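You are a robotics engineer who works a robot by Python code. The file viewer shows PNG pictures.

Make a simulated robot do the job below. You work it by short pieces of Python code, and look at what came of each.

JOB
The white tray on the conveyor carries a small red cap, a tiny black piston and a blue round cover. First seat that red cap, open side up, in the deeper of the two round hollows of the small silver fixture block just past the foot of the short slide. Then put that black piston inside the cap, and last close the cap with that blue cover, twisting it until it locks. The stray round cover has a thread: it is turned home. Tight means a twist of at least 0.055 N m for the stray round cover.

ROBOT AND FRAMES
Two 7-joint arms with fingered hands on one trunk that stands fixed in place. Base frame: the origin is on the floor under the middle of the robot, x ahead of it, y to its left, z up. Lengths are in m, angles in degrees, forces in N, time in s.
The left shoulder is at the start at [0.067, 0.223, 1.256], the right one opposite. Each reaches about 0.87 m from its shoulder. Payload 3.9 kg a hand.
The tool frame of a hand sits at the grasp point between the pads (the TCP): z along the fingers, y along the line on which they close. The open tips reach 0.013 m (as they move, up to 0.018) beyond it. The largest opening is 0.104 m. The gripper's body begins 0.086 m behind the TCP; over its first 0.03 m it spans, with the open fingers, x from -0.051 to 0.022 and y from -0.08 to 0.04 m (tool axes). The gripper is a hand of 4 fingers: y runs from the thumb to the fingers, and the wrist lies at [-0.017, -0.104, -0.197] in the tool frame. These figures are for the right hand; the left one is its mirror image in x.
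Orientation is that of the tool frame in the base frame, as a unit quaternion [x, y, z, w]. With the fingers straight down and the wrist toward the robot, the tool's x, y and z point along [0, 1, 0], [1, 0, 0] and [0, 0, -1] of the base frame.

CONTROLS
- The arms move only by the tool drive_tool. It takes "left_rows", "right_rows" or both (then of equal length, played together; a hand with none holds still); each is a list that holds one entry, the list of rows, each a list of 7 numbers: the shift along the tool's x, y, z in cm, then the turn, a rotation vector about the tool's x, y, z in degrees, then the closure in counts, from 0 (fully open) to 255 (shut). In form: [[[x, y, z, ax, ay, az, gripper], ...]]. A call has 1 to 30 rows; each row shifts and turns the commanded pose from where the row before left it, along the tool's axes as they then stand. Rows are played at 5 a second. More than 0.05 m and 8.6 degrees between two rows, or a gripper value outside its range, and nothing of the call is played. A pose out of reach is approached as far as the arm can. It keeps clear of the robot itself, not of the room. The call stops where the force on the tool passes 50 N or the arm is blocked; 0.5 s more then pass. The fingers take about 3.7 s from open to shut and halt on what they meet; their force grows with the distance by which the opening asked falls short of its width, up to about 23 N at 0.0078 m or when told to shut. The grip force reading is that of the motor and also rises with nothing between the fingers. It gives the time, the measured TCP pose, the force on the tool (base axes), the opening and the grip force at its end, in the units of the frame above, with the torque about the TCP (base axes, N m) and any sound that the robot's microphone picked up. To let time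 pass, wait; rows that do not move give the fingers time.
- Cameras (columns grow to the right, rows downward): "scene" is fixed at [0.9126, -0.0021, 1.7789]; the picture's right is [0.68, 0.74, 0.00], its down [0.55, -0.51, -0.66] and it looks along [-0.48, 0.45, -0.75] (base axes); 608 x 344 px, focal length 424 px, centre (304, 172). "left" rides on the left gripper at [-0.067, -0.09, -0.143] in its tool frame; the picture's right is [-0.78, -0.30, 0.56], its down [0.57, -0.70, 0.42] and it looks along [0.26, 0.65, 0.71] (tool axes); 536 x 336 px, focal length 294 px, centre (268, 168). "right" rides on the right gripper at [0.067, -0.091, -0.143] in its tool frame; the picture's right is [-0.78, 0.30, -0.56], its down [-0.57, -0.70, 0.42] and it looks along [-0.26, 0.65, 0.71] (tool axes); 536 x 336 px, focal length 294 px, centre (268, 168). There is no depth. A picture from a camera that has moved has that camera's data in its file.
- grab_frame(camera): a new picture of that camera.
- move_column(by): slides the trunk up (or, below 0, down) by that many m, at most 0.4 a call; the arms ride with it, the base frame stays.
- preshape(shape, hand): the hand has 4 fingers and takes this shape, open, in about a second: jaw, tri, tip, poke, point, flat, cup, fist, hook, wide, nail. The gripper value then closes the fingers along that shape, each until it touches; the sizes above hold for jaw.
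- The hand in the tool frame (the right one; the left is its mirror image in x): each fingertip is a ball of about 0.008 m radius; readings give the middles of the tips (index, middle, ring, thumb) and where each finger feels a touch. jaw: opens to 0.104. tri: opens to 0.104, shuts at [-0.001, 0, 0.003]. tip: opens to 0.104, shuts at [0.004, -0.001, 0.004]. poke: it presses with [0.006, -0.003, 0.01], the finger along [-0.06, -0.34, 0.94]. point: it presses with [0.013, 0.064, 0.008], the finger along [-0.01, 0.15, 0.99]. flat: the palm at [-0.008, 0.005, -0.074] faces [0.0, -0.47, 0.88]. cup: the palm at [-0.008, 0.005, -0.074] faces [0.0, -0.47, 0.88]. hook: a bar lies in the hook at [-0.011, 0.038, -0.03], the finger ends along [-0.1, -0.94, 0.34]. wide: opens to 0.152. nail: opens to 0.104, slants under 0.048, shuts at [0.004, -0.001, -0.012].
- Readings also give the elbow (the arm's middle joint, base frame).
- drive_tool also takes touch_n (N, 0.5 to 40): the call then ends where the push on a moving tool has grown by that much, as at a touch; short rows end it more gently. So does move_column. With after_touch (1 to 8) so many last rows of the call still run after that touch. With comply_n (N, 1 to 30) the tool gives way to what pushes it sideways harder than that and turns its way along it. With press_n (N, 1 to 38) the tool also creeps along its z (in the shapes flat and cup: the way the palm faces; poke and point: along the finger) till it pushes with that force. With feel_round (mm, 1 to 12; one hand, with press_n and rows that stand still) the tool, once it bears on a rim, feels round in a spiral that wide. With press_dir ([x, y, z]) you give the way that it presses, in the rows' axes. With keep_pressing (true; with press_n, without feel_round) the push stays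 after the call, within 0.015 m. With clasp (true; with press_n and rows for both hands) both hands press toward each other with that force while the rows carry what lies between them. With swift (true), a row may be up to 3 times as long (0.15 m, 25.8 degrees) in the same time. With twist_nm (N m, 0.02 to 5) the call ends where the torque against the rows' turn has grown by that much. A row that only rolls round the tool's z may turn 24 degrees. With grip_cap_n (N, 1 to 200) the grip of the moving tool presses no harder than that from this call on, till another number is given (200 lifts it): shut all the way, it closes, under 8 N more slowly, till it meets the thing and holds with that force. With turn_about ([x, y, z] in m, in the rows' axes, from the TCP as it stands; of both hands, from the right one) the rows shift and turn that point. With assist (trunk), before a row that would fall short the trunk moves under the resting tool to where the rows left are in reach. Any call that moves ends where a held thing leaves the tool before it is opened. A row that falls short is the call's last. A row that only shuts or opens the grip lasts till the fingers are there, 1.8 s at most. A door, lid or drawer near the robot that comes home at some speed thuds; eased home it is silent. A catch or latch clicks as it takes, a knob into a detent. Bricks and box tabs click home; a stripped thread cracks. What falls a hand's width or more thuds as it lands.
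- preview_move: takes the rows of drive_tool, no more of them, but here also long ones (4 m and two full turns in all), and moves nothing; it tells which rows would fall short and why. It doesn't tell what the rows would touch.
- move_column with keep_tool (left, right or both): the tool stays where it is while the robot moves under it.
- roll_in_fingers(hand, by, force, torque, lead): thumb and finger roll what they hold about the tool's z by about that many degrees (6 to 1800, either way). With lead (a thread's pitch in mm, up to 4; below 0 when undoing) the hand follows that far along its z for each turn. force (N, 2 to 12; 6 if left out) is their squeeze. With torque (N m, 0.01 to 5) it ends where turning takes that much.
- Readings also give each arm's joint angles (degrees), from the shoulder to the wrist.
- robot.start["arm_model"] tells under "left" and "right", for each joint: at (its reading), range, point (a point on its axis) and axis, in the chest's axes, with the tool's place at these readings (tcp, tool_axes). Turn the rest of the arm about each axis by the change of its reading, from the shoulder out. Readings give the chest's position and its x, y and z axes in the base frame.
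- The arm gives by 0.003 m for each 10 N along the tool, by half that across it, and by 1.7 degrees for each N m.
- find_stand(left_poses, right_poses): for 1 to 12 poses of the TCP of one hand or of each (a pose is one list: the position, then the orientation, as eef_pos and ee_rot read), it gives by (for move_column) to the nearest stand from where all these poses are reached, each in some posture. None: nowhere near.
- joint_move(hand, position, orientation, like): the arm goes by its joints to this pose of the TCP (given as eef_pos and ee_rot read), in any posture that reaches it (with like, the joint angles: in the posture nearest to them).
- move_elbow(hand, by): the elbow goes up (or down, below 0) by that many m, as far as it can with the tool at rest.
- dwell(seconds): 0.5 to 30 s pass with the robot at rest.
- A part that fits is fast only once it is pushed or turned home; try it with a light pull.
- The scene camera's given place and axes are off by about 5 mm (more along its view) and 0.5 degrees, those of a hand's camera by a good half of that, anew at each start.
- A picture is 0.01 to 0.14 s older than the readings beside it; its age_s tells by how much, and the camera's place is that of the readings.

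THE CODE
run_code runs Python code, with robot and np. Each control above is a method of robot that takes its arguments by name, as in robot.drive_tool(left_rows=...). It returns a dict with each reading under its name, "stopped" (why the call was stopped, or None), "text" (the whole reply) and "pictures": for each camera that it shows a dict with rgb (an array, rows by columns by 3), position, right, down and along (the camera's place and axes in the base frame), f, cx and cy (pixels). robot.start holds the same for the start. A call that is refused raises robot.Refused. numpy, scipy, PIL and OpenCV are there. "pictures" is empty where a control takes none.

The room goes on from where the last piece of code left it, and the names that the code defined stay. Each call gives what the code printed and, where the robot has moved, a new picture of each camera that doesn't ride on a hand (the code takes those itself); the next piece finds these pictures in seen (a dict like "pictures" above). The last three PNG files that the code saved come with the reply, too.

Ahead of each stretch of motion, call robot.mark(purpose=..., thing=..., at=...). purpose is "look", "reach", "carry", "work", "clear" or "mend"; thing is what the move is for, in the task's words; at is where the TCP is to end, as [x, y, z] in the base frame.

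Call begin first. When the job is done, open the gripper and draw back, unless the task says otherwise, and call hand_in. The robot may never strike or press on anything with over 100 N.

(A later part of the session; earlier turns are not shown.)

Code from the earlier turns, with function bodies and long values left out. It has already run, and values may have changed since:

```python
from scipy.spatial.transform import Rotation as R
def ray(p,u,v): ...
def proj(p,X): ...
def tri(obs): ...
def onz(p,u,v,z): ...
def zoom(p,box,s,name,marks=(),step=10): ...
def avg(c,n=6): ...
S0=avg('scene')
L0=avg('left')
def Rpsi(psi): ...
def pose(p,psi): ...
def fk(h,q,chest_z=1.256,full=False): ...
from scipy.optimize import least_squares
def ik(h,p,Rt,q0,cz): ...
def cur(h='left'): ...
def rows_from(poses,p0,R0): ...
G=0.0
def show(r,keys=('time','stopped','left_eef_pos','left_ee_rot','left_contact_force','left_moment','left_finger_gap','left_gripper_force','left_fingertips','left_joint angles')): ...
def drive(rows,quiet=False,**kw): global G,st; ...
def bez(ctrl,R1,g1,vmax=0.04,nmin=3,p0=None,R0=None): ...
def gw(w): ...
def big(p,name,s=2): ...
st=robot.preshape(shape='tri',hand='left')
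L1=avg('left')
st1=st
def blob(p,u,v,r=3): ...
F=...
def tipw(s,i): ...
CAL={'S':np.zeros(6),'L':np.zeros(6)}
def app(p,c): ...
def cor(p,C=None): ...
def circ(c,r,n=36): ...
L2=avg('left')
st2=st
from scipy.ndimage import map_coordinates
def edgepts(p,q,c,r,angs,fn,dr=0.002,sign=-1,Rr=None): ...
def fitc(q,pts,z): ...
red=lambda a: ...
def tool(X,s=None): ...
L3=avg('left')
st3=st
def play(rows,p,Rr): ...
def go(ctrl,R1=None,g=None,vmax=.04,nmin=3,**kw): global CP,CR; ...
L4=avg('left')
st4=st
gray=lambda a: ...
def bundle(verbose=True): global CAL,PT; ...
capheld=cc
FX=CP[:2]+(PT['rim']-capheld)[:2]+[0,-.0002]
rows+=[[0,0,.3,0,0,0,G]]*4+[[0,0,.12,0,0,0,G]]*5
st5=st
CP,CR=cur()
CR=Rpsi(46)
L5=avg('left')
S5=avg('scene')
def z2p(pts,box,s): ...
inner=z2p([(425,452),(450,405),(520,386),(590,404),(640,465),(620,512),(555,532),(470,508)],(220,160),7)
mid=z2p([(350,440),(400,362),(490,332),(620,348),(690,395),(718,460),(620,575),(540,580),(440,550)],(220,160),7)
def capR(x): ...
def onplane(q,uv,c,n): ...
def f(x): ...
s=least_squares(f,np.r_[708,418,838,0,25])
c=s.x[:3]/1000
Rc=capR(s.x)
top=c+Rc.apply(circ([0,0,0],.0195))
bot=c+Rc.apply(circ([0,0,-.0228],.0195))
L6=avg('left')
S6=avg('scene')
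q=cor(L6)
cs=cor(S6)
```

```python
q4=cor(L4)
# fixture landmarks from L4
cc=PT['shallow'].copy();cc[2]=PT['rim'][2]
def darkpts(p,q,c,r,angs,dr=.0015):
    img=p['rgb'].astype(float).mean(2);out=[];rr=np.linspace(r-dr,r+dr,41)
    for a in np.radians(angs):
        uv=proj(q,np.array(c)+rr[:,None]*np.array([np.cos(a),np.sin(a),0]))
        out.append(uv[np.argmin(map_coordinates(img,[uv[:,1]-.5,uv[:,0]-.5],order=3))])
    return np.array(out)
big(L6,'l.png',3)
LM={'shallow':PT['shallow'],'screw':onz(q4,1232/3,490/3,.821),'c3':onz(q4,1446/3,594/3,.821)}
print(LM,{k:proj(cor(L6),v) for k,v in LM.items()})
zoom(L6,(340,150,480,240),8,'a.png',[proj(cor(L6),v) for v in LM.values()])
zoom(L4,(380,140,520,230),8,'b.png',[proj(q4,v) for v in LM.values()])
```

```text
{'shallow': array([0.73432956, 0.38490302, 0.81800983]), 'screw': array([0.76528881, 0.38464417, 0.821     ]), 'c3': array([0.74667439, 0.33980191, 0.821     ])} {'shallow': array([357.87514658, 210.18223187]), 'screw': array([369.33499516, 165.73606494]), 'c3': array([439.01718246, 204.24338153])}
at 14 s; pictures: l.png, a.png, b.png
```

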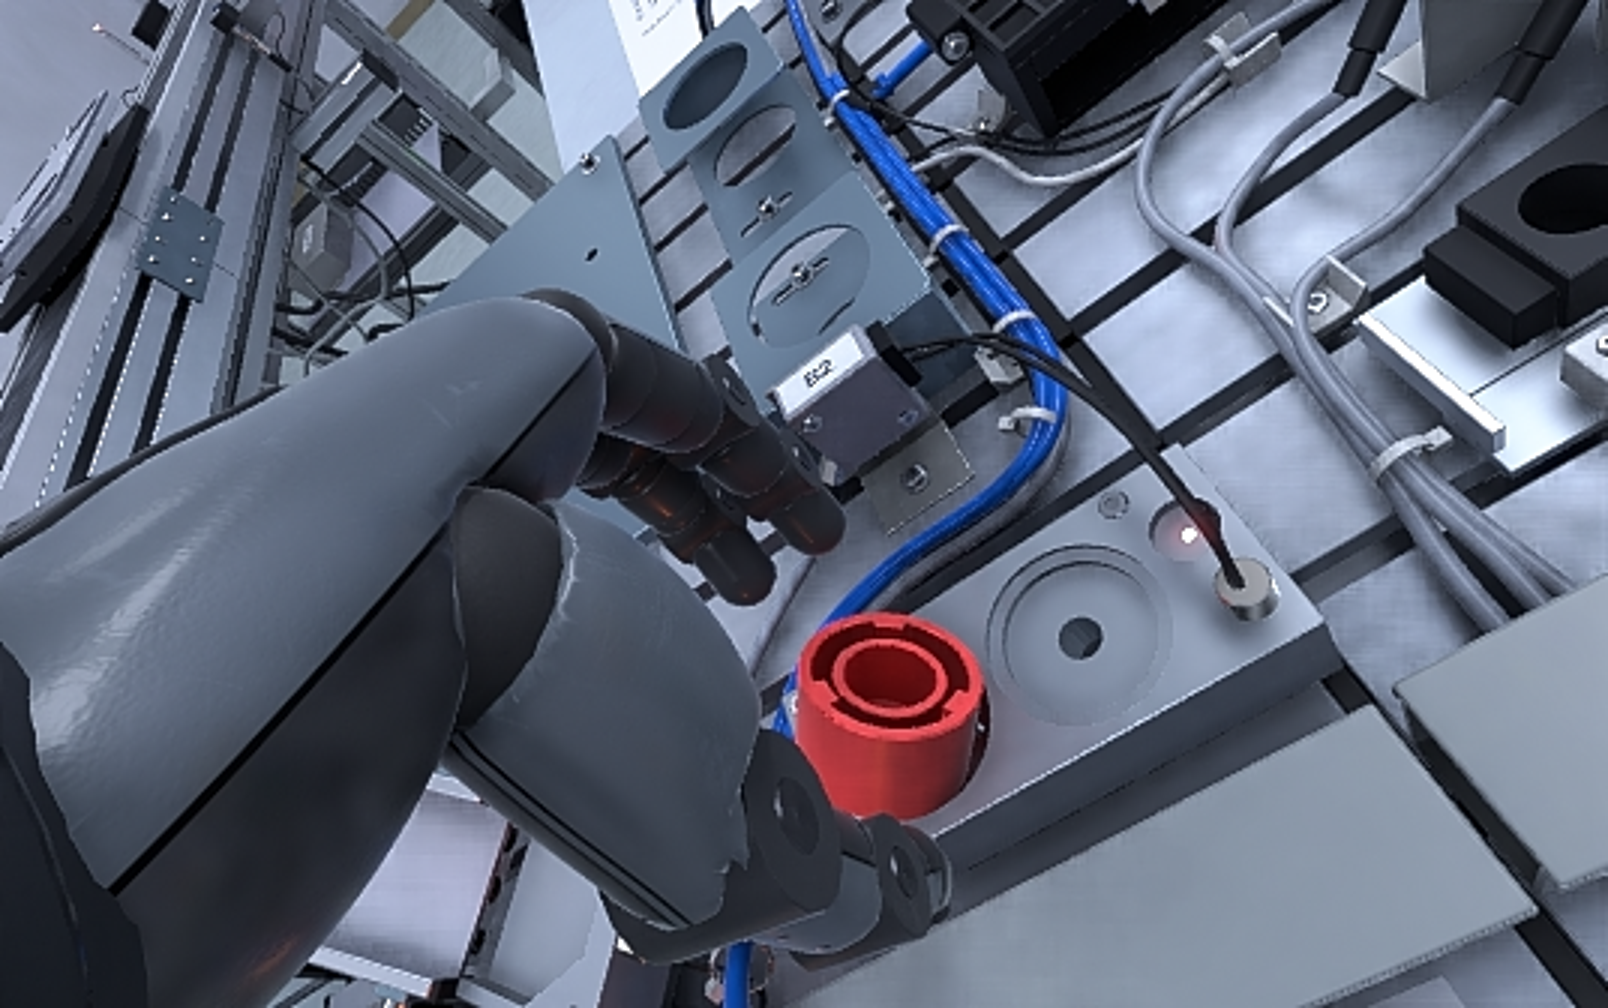

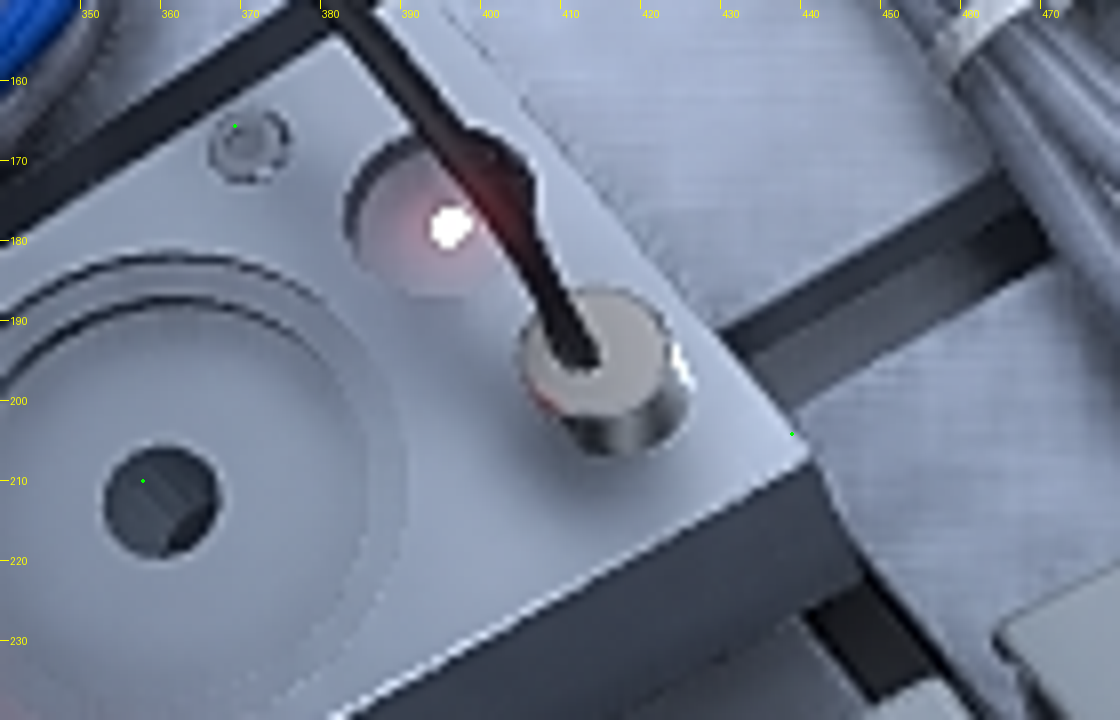

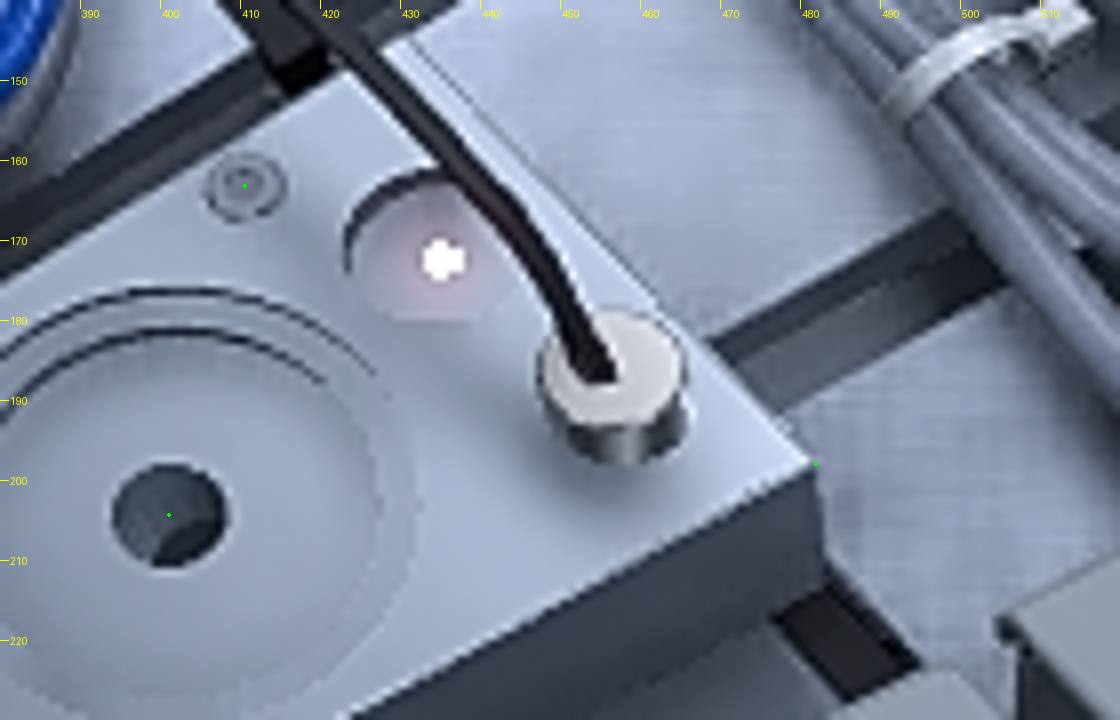

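```python
F['shallow'].append((L6,360.2,212.8));F['screw']=[(L4,410.6,163.4),(L6,371.1,168.3)]
F['c3']+=[(L4,481.4,197.7),(L6,441.3,207.5)]
F['led']=[(L4,435.3,172.4),(L6,396.3,178.4),(S0,374.9,328.3)]
F['h3'].append(blob(L6,591/3,254/3,4))
bundle()
q=cor(L6);cs=cor(S6)
x=np.array([711.7,412.6,838.6,16.8,40.5])
for it in range(3):
    c=x[:3]/1000;Rc=capR(x)
    c=onplane(q,(296.3,225.6),c,Rc.apply([0,0,1])) if it==0 else c
    e1=edgepts(L6,q,c,.0098,range(0,360,10),red,.0015,1,Rc)
    e2=edgepts(L6,q,c,.0168,range(0,360,10),red,.0015,1,Rc)
    sil=z2p([(322,500),(318,600),(742,540),(728,640)],(220,160),7);be=z2p([(600,790),(660,755),(705,705),(470,793)],(220,160),7)
    def f(x):
        c=x[:3]/1000;n=capR(x).apply([0,0,1])
        r=[(np.linalg.norm(onplane(q,uv,c,n)-c)-.00985)*1000/.3 for uv in e1]+[(np.linalg.norm(onplane(q,uv,c,n)-c)-.017)*1000/.3 for uv in e2]
        r+=[(np.linalg.norm(onplane(q,uv,c-n*.0228,n)-c+n*.0228)-.0195)*1000/.4 for uv in be]
        for uv in sil:
            o,d=ray(q,*uv);m=np.cross(d,n);r.append((abs((c-o)@m)/np.linalg.norm(m)-.0195)*1000/.2)
        return np.r_[r,np.tile((proj(cs,c)-[345+397/14,260+511/14])/.2,3)]
    s=least_squares(f,x,loss='cauchy');x=s.x;print(x.round(1),s.cost,capR(x).apply([0,0,1]))
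c=x[:3]/1000;Rc=capR(x);n=Rc.apply([0,0,1]);az=np.arctan2(n[1],n[0]);U=np.array([np.cos(az),np.sin(az),0]);V=np.array([-U[1],U[0],0]);M=np.array([U,V,[0,0,1]])
print('az',np.degrees(az),'tilt',np.degrees(np.arccos(n[2])))
w=np.cross(V,n)
for nm,X in dict(topc=c,tophi=c-w*.0195,toplo=c+w*.0195,bothi=c-w*.0195-n*.0228,botlo=c+w*.0195-n*.0228).items(): print(nm,(M@(X-PT['rim'])*1000).round(1))
top=c+Rc.apply(circ([0,0,0],.0195));bot=c+Rc.apply(circ([0,0,-.0228],.0195))
zoom(L6,(220,160,380,290),7,'a.png',np.r_[proj(q,top),proj(q,bot)]);zoom(S6,(345,260,405,330),14,'b.png',np.r_[proj(cs,top),proj(cs,bot)])
print('slide foot',tri([(cs,372.5,267.5),(cor(L0),662/2,391/2)]),tri([(cs,355.5,257),(cor(L0),692/2,422/2)]))
print('B2',tri([(q,772/3,392/3),(cor(L4),888/3,385/3),(cs,405.8,297.5)]))
```

```text
cost 30.865741612565767 76
{'S': array([  0.74,  -0.83, -10.11,  -0.11,   0.34,   0.02]), 'L': array([-2.14, -1.87,  0.63, -0.27, -0.  ,  0.17]), 'L0': array([ 0.06,  0.18,  0.27, -0.04,  0.01,  0.03]), 'L1': array([-0.14,  0.12, -0.07, -0.  , -0.01, -0.01]), 'L2': array([-0.24, -0.18,  0.12, -0.01,  0.01,  0.05]), 'L4': array([ 0.4 ,  0.75, -0.51, -0.04,  0.04,  0.02]), 'L6': array([-0.46, -0.77,  0.18,  0.02, -0.06, -0.05])}
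deep [0.7043 0.4171 0.8073] [0.8 1.1 1.7]
shallow [0.734  0.3847 0.8162] [0.8 1.1 1.7]
c1 [0.6658 0.4191 0.8204] [0.7 1.  1.5]
c2 [0.7007 0.4552 0.8193] [0.8 1.1 1.7]
c3 [0.7463 0.3395 0.8195] [0.9 1.  1.8]
rim [0.7045 0.4176 0.8194] [0.7 1.1 1.6]
pin [0.7091 0.4066 0.8083] [0.9 1.1 1.8]
cover [0.5563 0.7907 0.9541] [0.7 1.3 1.4]
trayhole [0.4917 0.7729 0.9517] [0.6 1.4 1.5]
cap [0.4748 0.7086 0.9706] [0.6 1.1 1.4]
h1 [0.7783 0.7785 0.7981] [1.  1.6 1.7]
h2 [0.7301 0.7303 0.7985] [0.9 1.4 1.6]
h3 [0.8745 0.6825 0.7979] [1.  1.6 1.6]
h4 [0.8267 0.6345 0.7981] [0.9 1.4 1.5]
screw [0.764  0.3837 0.8216] [1.2 1.3 2.4]
led [0.7607 0.3676 0.8177] [0.9 1.1 1.7]
[711.7 412.7 840.   17.   40.5] 41.47433800124826 [ 0.63901664 -0.26917593  0.72055676]
[711.6 412.9 839.8  16.6  41.3] 45.427857245157035 [ 0.64993725 -0.26129095  0.71365861]
[711.6 412.7 840.   16.8  41.1] 45.52268667114901 [ 0.64711621 -0.26457349  0.71501152]
az -22.237200261361437 tilt 44.35585647975242
topc [ 8.5 -1.8 20.6]
tophi [-5.5 -1.8 34.2]
toplo [22.4 -1.8  6.9]
bothi [-21.4  -1.8  17.9]
botlo [ 6.5 -1.8 -9.4]
slide foot (array([0.65603776, 0.4765781 , 0.82420626]), [array([-0.4,  0.2]), array([-0.6,  0.1])]) (array([0.60666028, 0.46613967, 0.82481936]), [array([-0.7,  0.3]), array([-1. ,  0.1])])
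B2 (array([0.76826667, 0.46049962, 0.8598008 ]), [array([-1.2, -0.3]), array([3.7, 0.3]), array([ 0.4, -0.8])])
at 14 s; pictures: a.png, b.png
```

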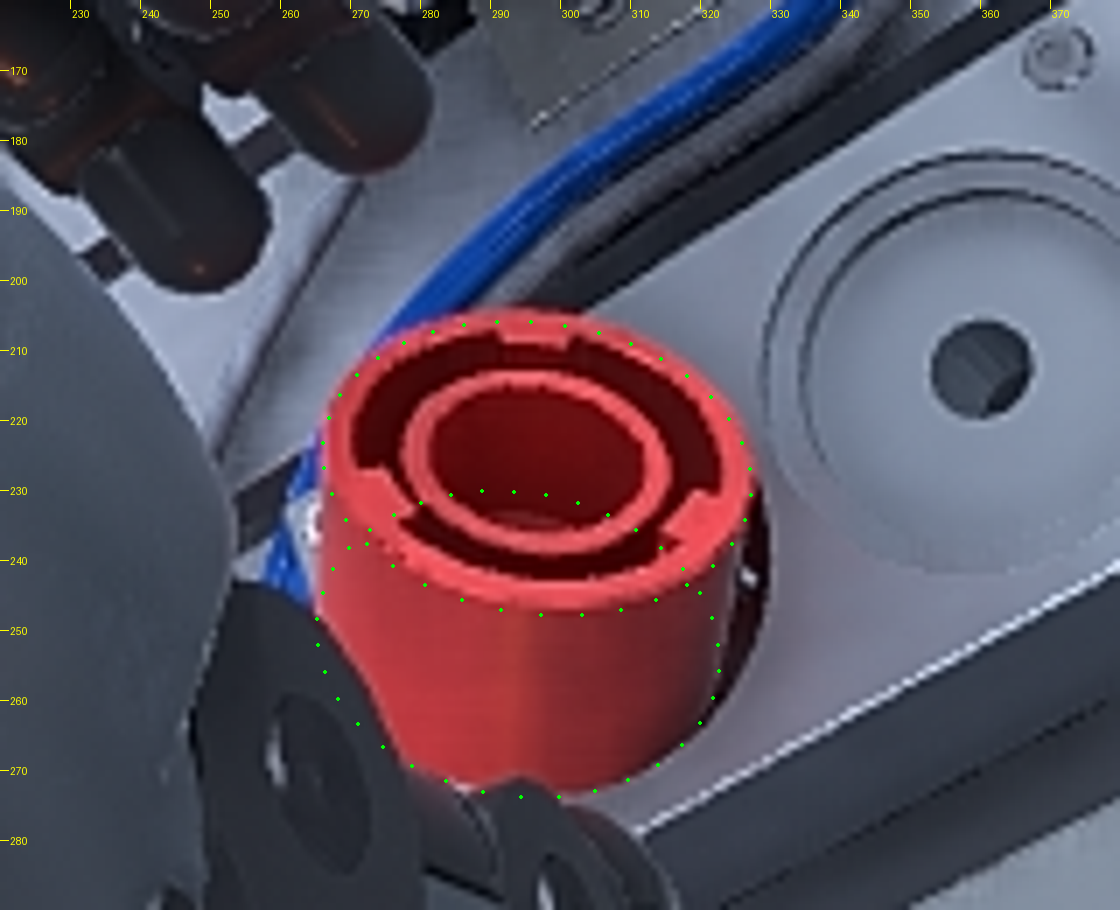

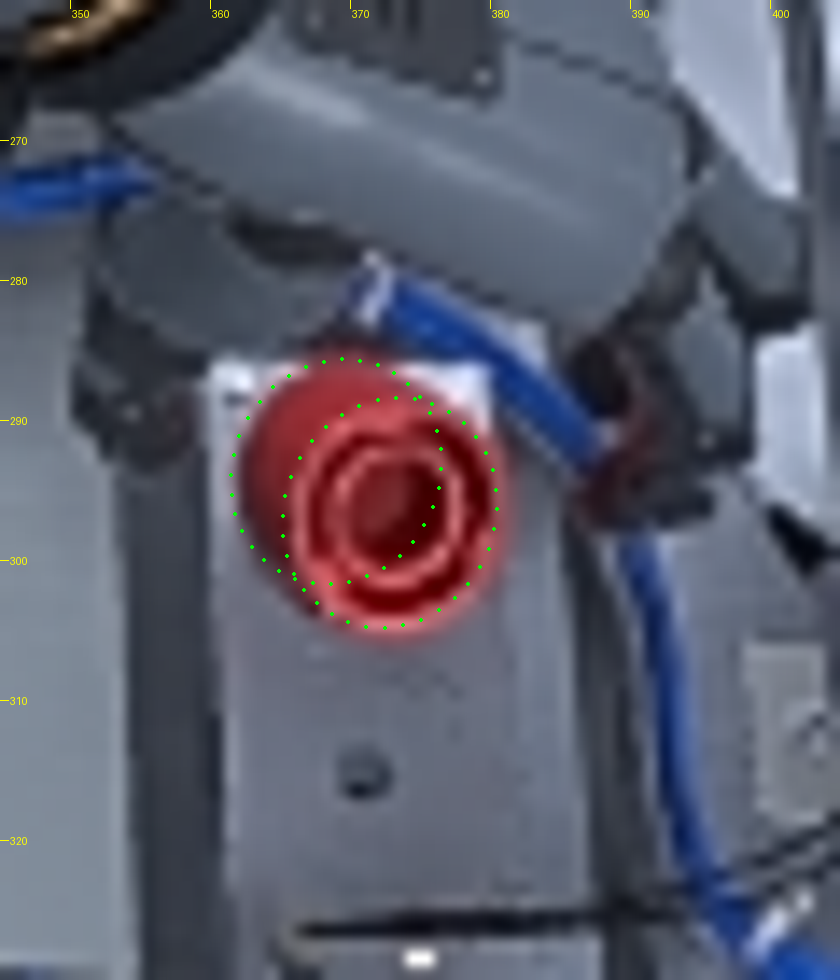

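```python
st6=st
MOUNT=np.mean([tool(p['position'],s) for p,s in((L0,robot.start),(L1,st1),(L2,st2),(L3,st3),(L4,st4),(L5,st5))],axis=0);print(MOUNT)
def tcp_of(p,s): return app(p,CAL[p['k']])['position']-R.from_quat(s['left_ee_rot']).apply(MOUNT)
print(tcp_of(L6,st6),tcp_of(L4,st4),tcp_of(L2,st2),tcp_of(L1,st1))
CP=(tcp_of(L6,st6)+cur()[0])/2
def thumb_at(u,v,z): return PT['rim']+M.T@np.array([u,v,z])/1000-CR.apply([0,-.026,.003])
a,b,c2=thumb_at(-23.5,-.7,28),thumb_at(-25.7,-.5,15),thumb_at(-26.3,-.5,9.5)
print(a,b,c2)
robot.mark(purpose='mend',thing='small red cap',at=list(map(float,c2)))
go([thumb_at(-28,-8,38),a],g=gw(.035),vmax=.015,nmin=5,quiet=True)
L7=avg('left');q=cor(L7);print(st['left_fingertips'],M@(tipw(st,3)-PT['rim']))
zoom(L7,(240,170,420,336),5,'a.png',[proj(q,tipw(st,3))])
go([b,c2],vmax=.003,touch_n=3)
L8=avg('left');q=cor(L8);S8=avg('scene');print(M@(tipw(st,3)-PT['rim']))
zoom(L8,(240,170,420,336),5,'b.png',np.r_[[proj(q,tipw(st,3))],proj(q,circ(PT['rim'],.021))]);zoom(S8,(345,260,405,330),14,'c.png')
```

```text
[-0.06651475 -0.09145433 -0.14285524]
[0.70455036 0.41746994 0.85593641] [0.68483742 0.43241602 0.88527329] [0.47622641 0.70798512 0.97075771] [0.47095343 0.69675376 1.03003161]
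[0.7005059 0.4445794 0.8504013] [0.69854521 0.4455971  0.8374013 ] [0.69798984 0.44582416 0.8319013 ]
CMD [0.7005 0.4446 0.8504]
[[-0.0089, 0.0238, 0.0028], [0.0108, 0.0248, 0.0027], [0.0296, -0.0073, -0.055], [0.0, -0.024, 0.0023]] [-0.02138979  0.00249775  0.02753224]
time: 17.5
left_eef_pos: [0.6989, 0.4451, 0.845]
left_ee_rot: [0.375, 0.927, -0.003, 0.0]
left_contact_force: [-0.9, 0.3, 0.7]
left_moment: [-0.02, 0.04, -0.04]
left_finger_gap: 0.0349
left_gripper_force: 0.1
left_shape: tri
left_fingertips: [[-0.0093, 0.0253, 0.0042], [0.0116, 0.0249, 0.0039], [0.031, -0.0068, -0.0538], [0.0012, -0.027, 0.003]]
left_touch: [-, -, -, [-0.0045, -0.0249, 0.0078]]
left_joint angles: [37.0, 36.7, -30.6, 54.5, 16.0, -61.1, 66.6]
left_elbow: [0.2694, 0.3606, 1.0886]
left joints allow a turn about the tool's z of: [70.0, -30.0]
trunk travel left (down, up): [-0.709, 0.231]
chest position: [-0.0001, -0.0004, 1.2549]
stopped in row 6 (left hand): the force on the tool changed by as much as was asked; the commanded pose now lies on the row's line, as far along as the tool got
CMD [0.6989 0.4451 0.845 ]
[-0.02669001 -0.00131757  0.02274624]
at 18 s; pictures: scene, a.png, b.png, c.png
```

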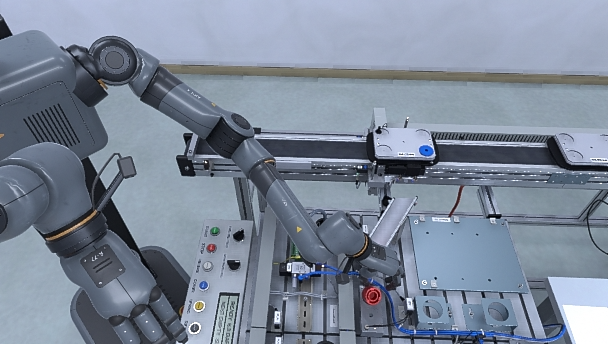

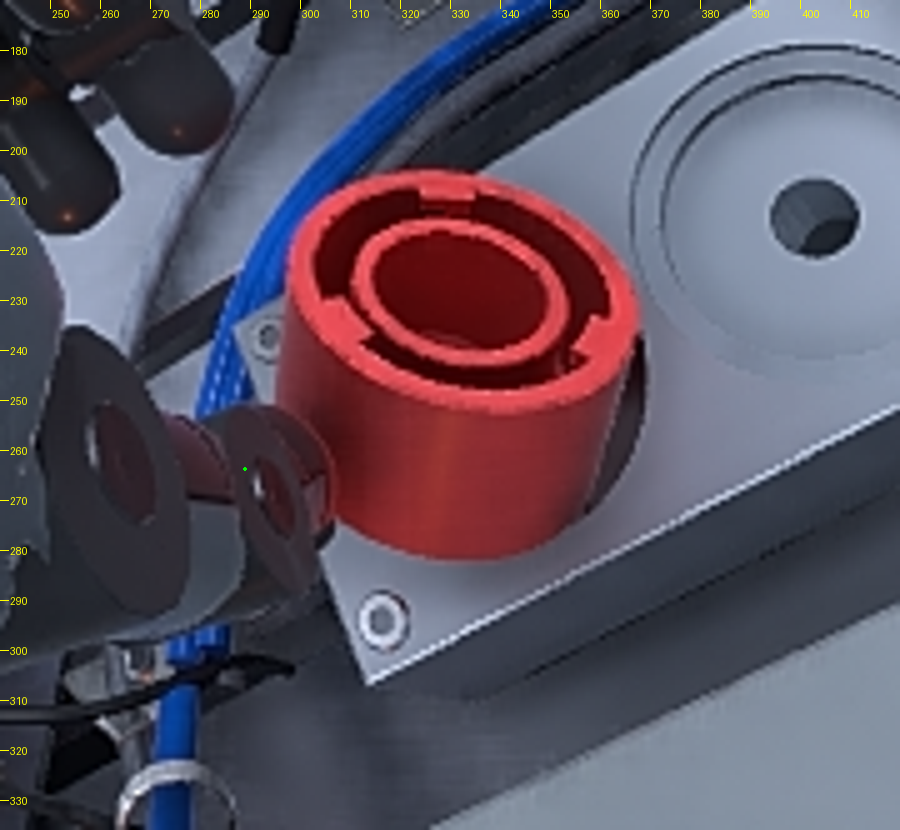

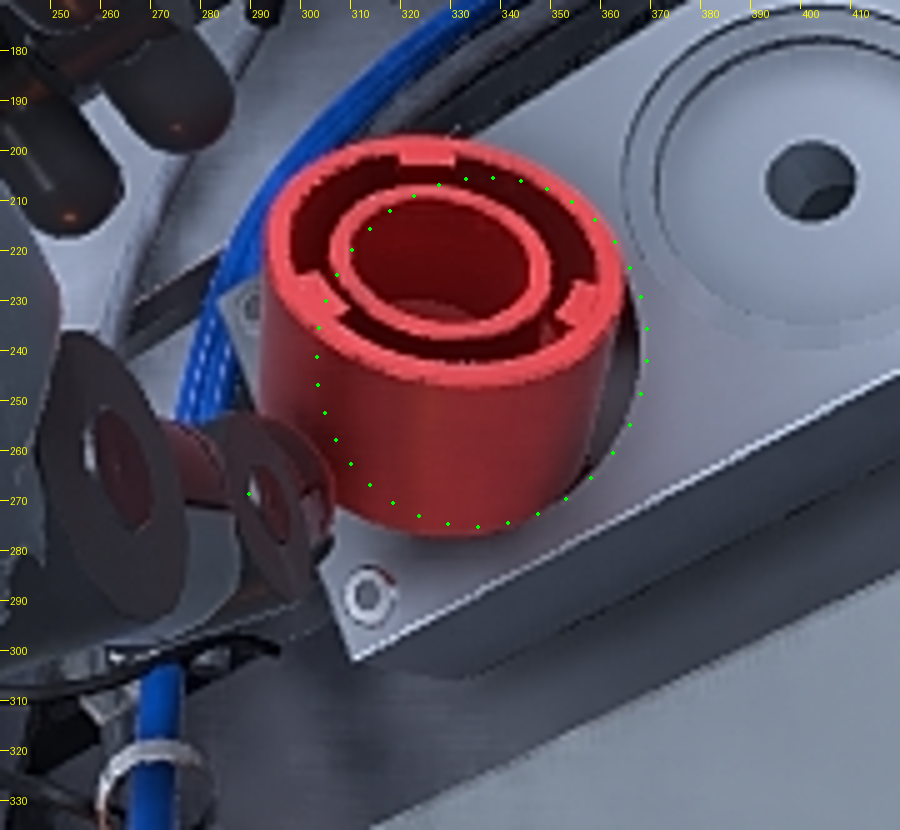

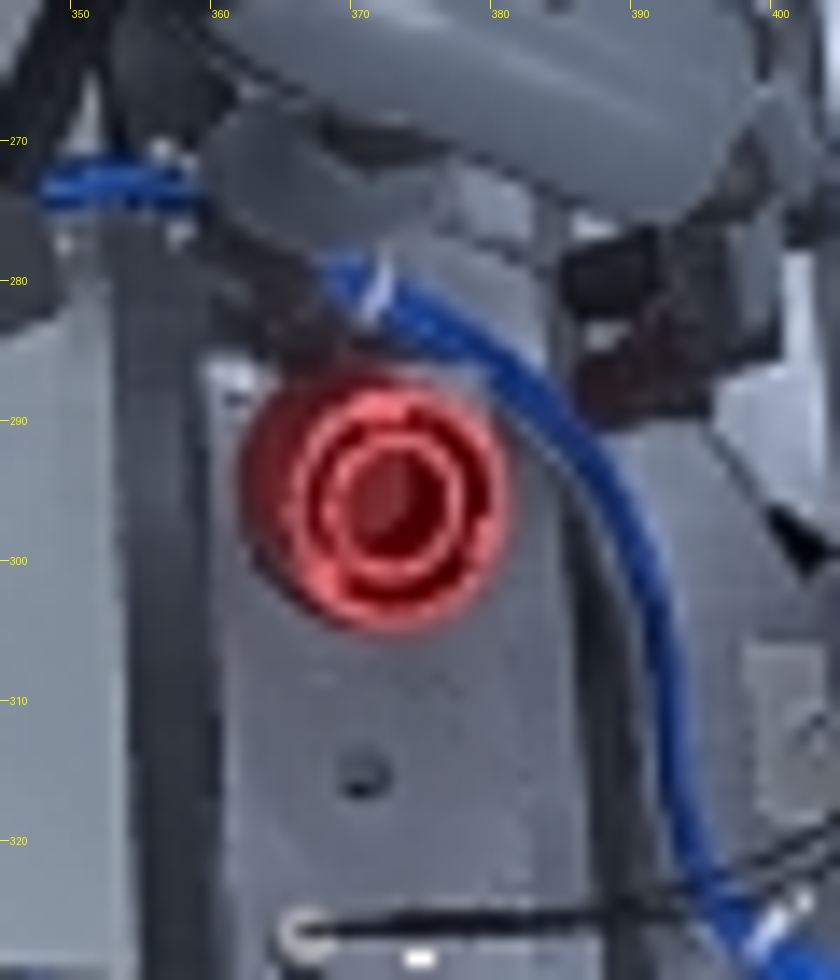

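```python
CR=Rpsi(46)
go([CP+[0,0,-.012]+U*.0005],vmax=.002,touch_n=6)
L8=avg('left');q=cor(L8);S8=avg('scene');print(M@(tipw(st,3)-PT['rim']))
zoom(L8,(240,170,420,336),5,'b.png',np.r_[[proj(q,tipw(st,3))],proj(q,circ(PT['rim'],.021))]);zoom(S8,(345,260,405,330),14,'c.png')
```

```text
time: 19.2
left_eef_pos: [0.6998, 0.4454, 0.8443]
left_ee_rot: [0.375, 0.927, -0.004, -0.001]
left_contact_force: [-3.0, 0.3, 2.1]
left_moment: [-0.04, 0.06, -0.04]
left_finger_gap: 0.0343
left_gripper_force: 0.0
left_shape: tri
left_fingertips: [[-0.0093, 0.0253, 0.0042], [0.0116, 0.0249, 0.0039], [0.031, -0.0068, -0.0538], [0.0004, -0.0275, 0.0025]]
left_touch: [-, -, -, [-0.0035, -0.0251, 0.0075]]
left_joint angles: [37.2, 36.5, -30.6, 53.9, 16.1, -60.9, 66.3]
left_elbow: [0.2714, 0.361, 1.0886]
left joints allow a turn about the tool's z of: [70.0, -30.0]
trunk travel left (down, up): [-0.709, 0.231]
chest position: [-0.0009, 0.0005, 1.2557]
stopped in row 6 (left hand): the force on the tool changed by as much as was asked; the commanded pose now lies on the row's line, as far along as the tool got
CMD [0.6998 0.4454 0.8443]
[-0.02541831 -0.0014623   0.0226229 ]
at 19 s; pictures: scene, b.png, c.png
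```

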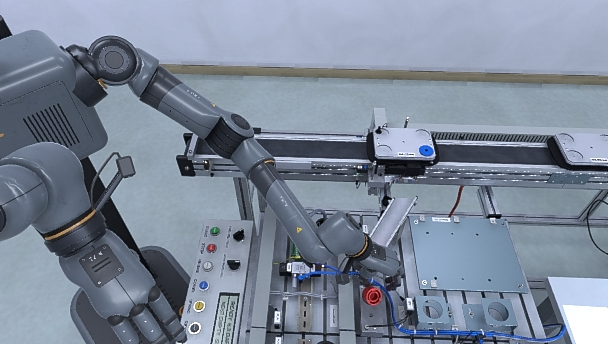

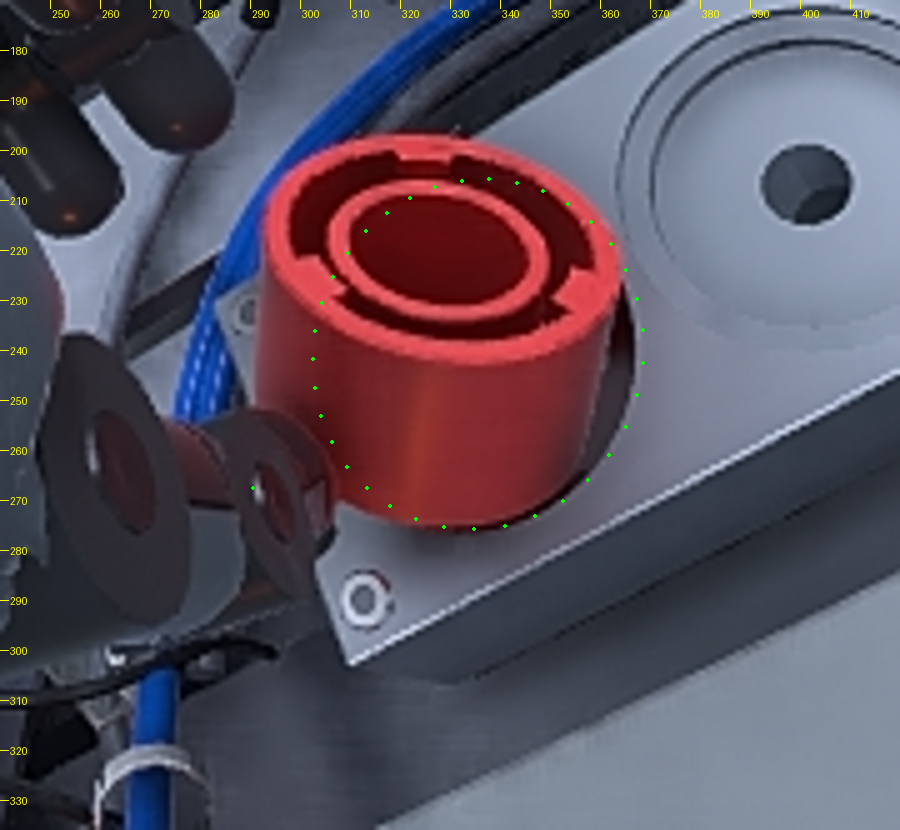

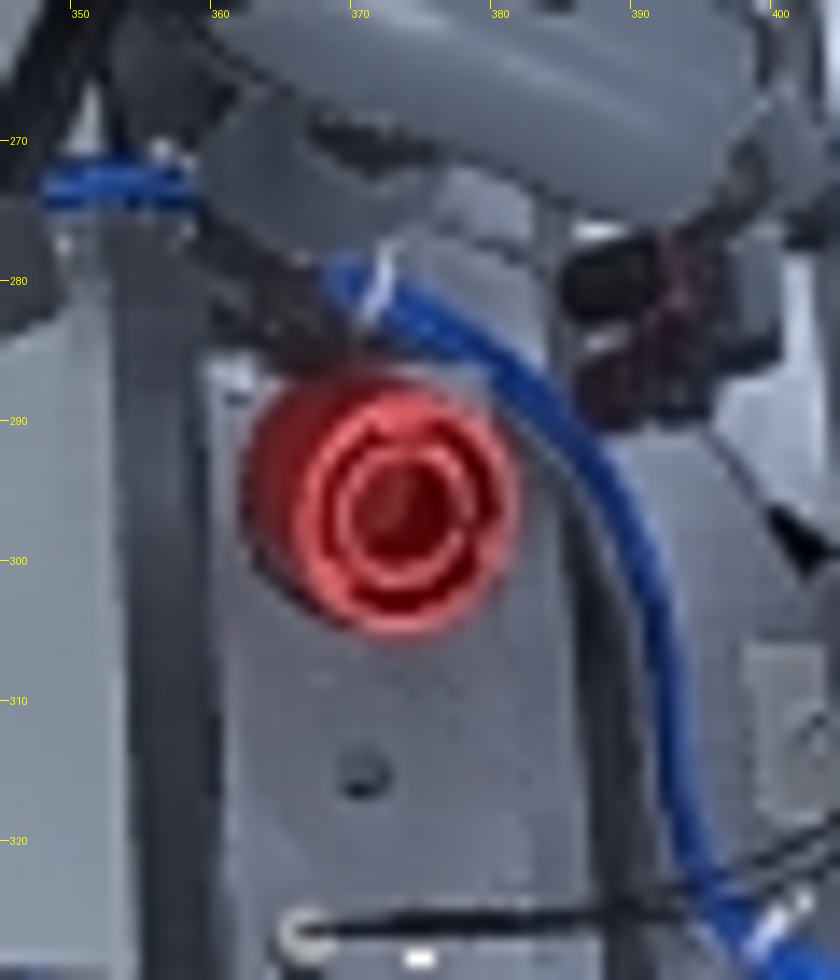

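```python
def reg(p,name,obs):
    # register a left frame to known points; returns corrected camera
    p['k']=name
    def f(x):
        qq=app(p,CAL['L']+x)
        return np.r_[x/[.8,.8,.8,.1,.1,.1],np.concatenate([(proj(qq,X)-[u,v])/.3 for X,u,v in obs])]
    s=least_squares(f,np.zeros(6));CAL[name]=s.x;print(name,s.x.round(2),round(s.cost,1));return cor(p)
def holec(p,X,r=.0045):
    q=cor(p);cc=np.array(X)
    for it in range(3):
        e=edgepts(p,q,cc,r,range(0,360,15),gray,.003 if it==0 else .0015,1);cc,rr,er=fitc(q,e,cc[2])
    return (X,*proj(q,cc))
def fitcap(p,q,Sx,x,suv):
    cs=cor(Sx)
    for it in range(3):
        c=x[:3]/1000;Rc=capR(x)
        e1=edgepts(p,q,c,.0098,range(0,360,10),red,.0015,1,Rc)
        e2=edgepts(p,q,c,.0168,range(0,360,10),red,.0015,1,Rc)
        def f(x):
            c=x[:3]/1000;n=capR(x).apply([0,0,1])
            r=[(np.linalg.norm(onplane(q,uv,c,n)-c)-.00985)*1000/.3 for uv in e1]+[(np.linalg.norm(onplane(q,uv,c,n)-c)-.017)*1000/.3 for uv in e2]
            low=c[2]-.0228*n[2]-.0197*np.hypot(*n[:2])
            return np.r_[r,np.tile((proj(cs,c)-suv)/.2,8),[(low-PT['deep'][2])/.0005]*5]
        s=least_squares(f,x,loss='cauchy');x=s.x
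    n=capR(x).apply([0,0,1]);print(x.round(1),round(s.cost,1),'az',np.degrees(np.arctan2(n[1],n[0])),'tilt',np.degrees(np.arccos(n[2])))
    return x
q=reg(L8,'L8',[holec(L8,PT['shallow']),(PT['c1'],240+348/5,170+666/5)]);st8=st
x0=np.array([712,414,838,14,43.]);x0[:3]=onplane(q,(240+438/5,170+250/5),x0[:3]/1000,np.array([0,0,1]))*1000
x=fitcap(L8,q,S8,x0,np.array([345+407/14,260+511/14]))
c=x[:3]/1000;Rc=capR(x)
top=c+Rc.apply(circ([0,0,0],.0197));bot=c+Rc.apply(circ([0,0,-.0228],.0197))
print('pin rel',(PT['pin']-PT['rim'])*1000,'pin in cap frame',Rc.inv().apply(PT['pin']-c)*1000)
print(((bot-PT['rim'])*1000).round(1)[bot[:,2]<PT['rim'][2]+.002])
zoom(L8,(240,170,420,336),5,'a.png',np.r_[proj(q,top),proj(q,bot),[proj(q,PT['pin'])]]);cs=cor(S8);zoom(S8,(345,260,405,330),14,'b.png',np.r_[proj(cs,top),proj(cs,bot)])
zoom(L4,(340,215,380,250),24,'c.png')
```

```text
L8 [ 0.36 -0.82 -1.69 -0.    0.03 -0.06] 4.5
[712.9 415.7 837.4  10.5  42.1] 50.2 az -13.978245088585373 tilt 43.436217647066144
pin rel [  4.68457086 -11.07871331 -11.08643359] pin in cap frame [ 16.02972064 -14.02314018 -22.07155698]
[[  7.8   3.1 -11.7]
 [  7.8   6.4 -11. ]
 [  7.4   9.6  -9.8]
 [  6.5  12.6  -8.3]
 [  5.2  15.2  -6.6]
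 [  3.6  17.5  -4.5]
 [  1.6  19.2  -2.3]
 [ -0.6  20.5  -0. ]
 [-10.6 -17.5   0.5]
 [ -8.1 -17.6  -1.9]
 [ -5.5 -17.1  -4.1]
 [ -3.  -16.   -6.2]
 [ -0.6 -14.3  -8. ]
 [  1.6 -12.2  -9.5]
 [  3.6  -9.7 -10.8]
 [  5.2  -6.8 -11.6]
 [  6.5  -3.6 -12.1]
 [  7.4  -0.3 -12.1]]
at 19 s; pictures: a.png, b.png, c.png
```

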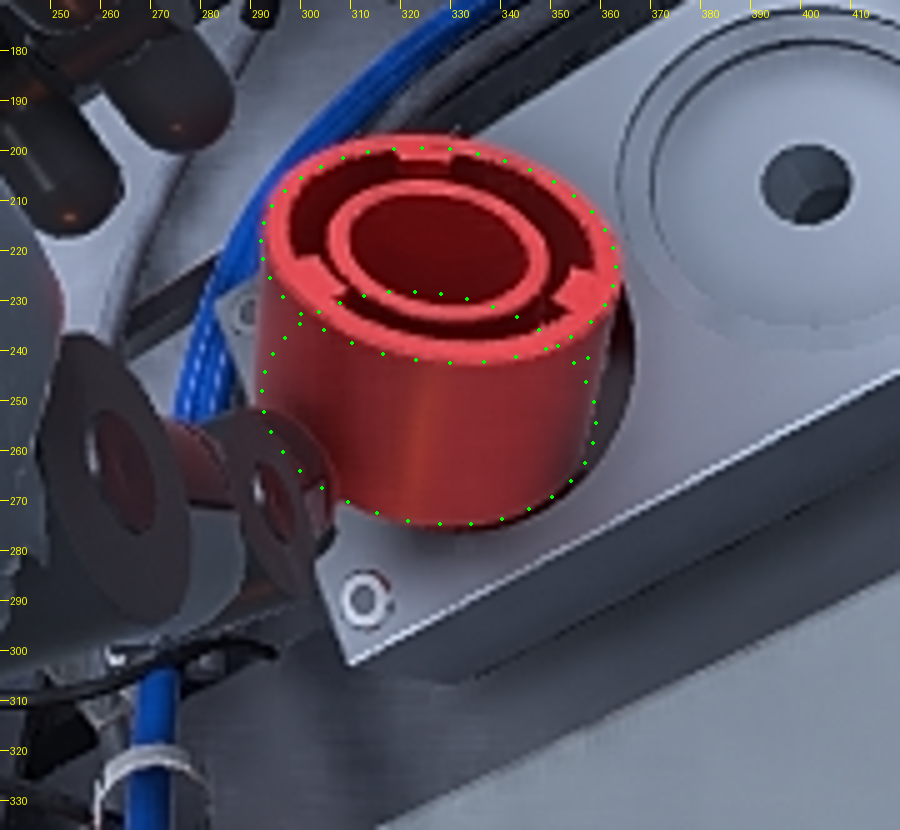

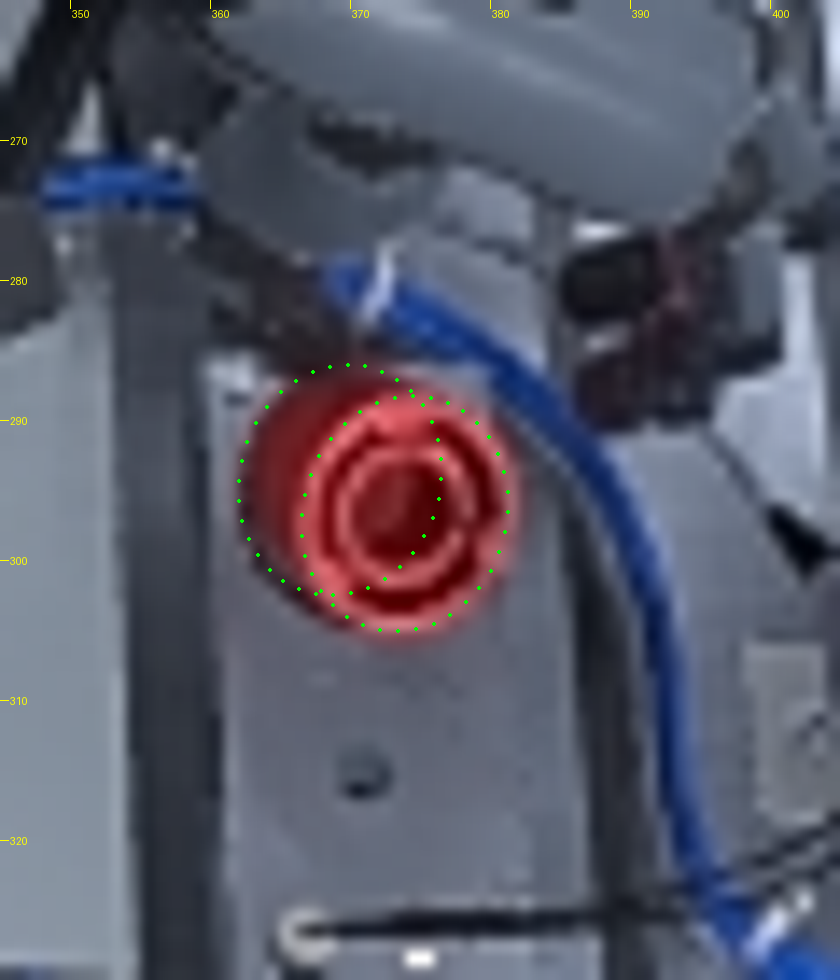

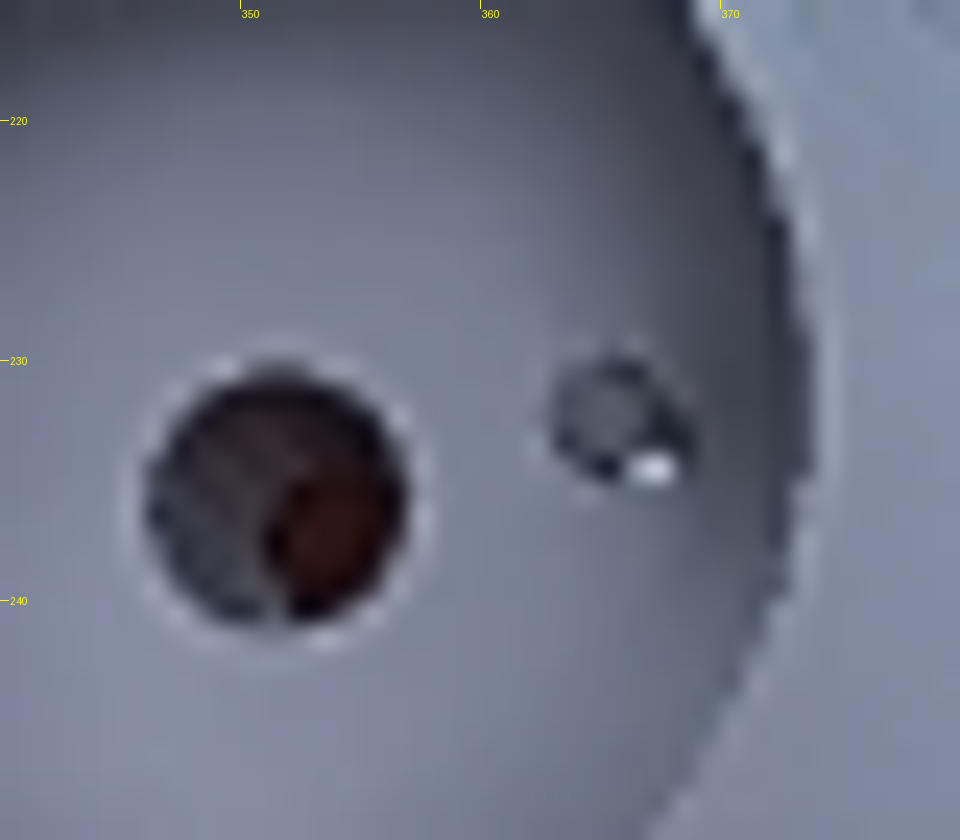

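```python
CR=Rpsi(46)
for cz in (1.255,1.2,1.16):
  for psi,t in ((70,0),(80,0),(80,5),(80,-35),(85,0)):
    Vv=np.array([np.cos(np.radians(psi-9)),np.sin(np.radians(psi-9)),0])
    qq,e=ik('left',np.array([.706,.418,.836]),(R.from_rotvec(Vv*np.radians(t))*Rpsi(psi)).as_matrix(),np.array(st['left_joint angles']),cz)
    pts=fk('left',qq,cz,True)[2];print(cz,psi,t,qq.round(0),round(e,1),'elbow',pts[3].round(3),'fore',pts[4].round(3),'wrist',pts[5].round(3))
robot.mark(purpose='mend',thing='small red cap',at=[.706,.418,.836])
go([CP+[-.004,.001,.024],[.702,.43,.87],[.703,.418,.868]],Rpsi(72),gw(.06),vmax=.02,quiet=True)
st=robot.preshape(shape='tip',hand='left');G=0;show(st)
L9=avg('left');S9=avg('scene');st9=st;big(L9,'l.png',3);zoom(S9,(335,250,415,330),12,'c.png')
```

```text
1.255 70 0 [ 47.  27. -35.  37.  10. -71.  90.] 0.0 elbow [0.314 0.303 1.102] fore [0.416 0.311 1.055] wrist [0.654 0.326 1.033]
1.255 80 0 [ 56.  22. -41.  21.  16. -71.  98.] 0.0 elbow [0.339 0.268 1.127] fore [0.437 0.286 1.075] wrist [0.671 0.318 1.033]
1.255 80 5 [  70.   24. -119.   21.   89.  -64.  103.] 4.7 elbow [0.356 0.261 1.161] fore [0.46  0.278 1.12 ] wrist [0.681 0.312 1.033]
1.255 80 -35 [ 24.  27. -16.  64.  -6. -54. 115.] 0.0 elbow [0.22  0.337 1.03 ] fore [0.326 0.339 0.991] wrist [0.565 0.355 0.997]
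1.255 85 0 [  68.   25. -110.   21.   81.  -65.  109.] 0.0 elbow [0.354 0.265 1.158] fore [0.458 0.283 1.116] wrist [0.68  0.315 1.033]
1.2 70 0 [ 46.  31. -30.  49.  10. -80.  87.] 0.0 elbow [0.306 0.325 1.049] fore [0.415 0.325 1.018] wrist [0.654 0.326 1.033]
1.2 80 0 [ 51.  28. -32.  40.  10. -83.  94.] 0.0 elbow [0.324 0.303 1.064] fore [0.432 0.308 1.028] wrist [0.671 0.318 1.033]
1.2 80 5 [ 58.  24. -37.  27.  14. -81.  92.] 0.0 elbow [0.345 0.276 1.087] fore [0.449 0.289 1.046] wrist [0.688 0.312 1.032]
1.2 80 -35 [ 23.  29. -13.  73.  -3. -63. 110.] 0.0 elbow [0.218 0.347 0.979] fore [0.329 0.344 0.956] wrist [0.565 0.355 0.997]
1.2 85 0 [ 54.  26. -33.  34.  11. -84.  98.] 0.0 elbow [0.335 0.29  1.075] fore [0.441 0.298 1.036] wrist [0.68  0.315 1.033]
1.16 70 0 [ 46.  33. -28.  55.  10. -86.  85.] 0.0 elbow [0.306 0.334 1.016] fore [0.418 0.331 0.996] wrist [0.654 0.326 1.033]
1.16 80 0 [ 51.  30. -29.  47.  10. -89.  92.] 0.0 elbow [0.323 0.315 1.028] fore [0.433 0.315 1.004] wrist [0.671 0.318 1.033]
1.16 80 5 [ 56.  28. -33.  37.  12. -89.  90.] 0.0 elbow [0.34  0.296 1.047] fore [0.448 0.301 1.017] wrist [0.688 0.312 1.032]
1.16 80 -35 [ 24.  30. -11.  78.  -1. -68. 107.] 0.0 elbow [0.221 0.352 0.945] fore [0.334 0.348 0.933] wrist [0.565 0.355 0.997]
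1.16 85 0 [ 53.  28. -30.  42.  10. -90.  96.] 0.0 elbow [0.332 0.304 1.037] fore [0.442 0.307 1.01 ] wrist [0.68  0.315 1.033]
CMD [0.703 0.418 0.868]
time: 21.9
left_eef_pos: [0.7039, 0.4185, 0.8652]
left_ee_rot: [0.156, 0.988, -0.002, -0.002]
left_contact_force: [1.1, 0.6, 0.5]
left_moment: [-0.03, 0.04, -0.01]
left_finger_gap: 0.097
left_gripper_force: 0.0
left_shape: tip
left_fingertips: [[-0.0121, 0.0581, 0.0024], [0.0109, -0.0025, -0.0444], [0.031, -0.0068, -0.0538], [-0.0005, -0.0601, 0.0011]]
left_joint angles: [46.1, 28.2, -30.4, 44.0, 8.5, -77.7, 89.0]
left_elbow: [0.3096, 0.3156, 1.1017]
trunk travel left (down, up): [-0.709, 0.231]
chest position: [-0.0004, 0.0007, 1.2555]
at 24 s; pictures: scene, l.png, c.png
```

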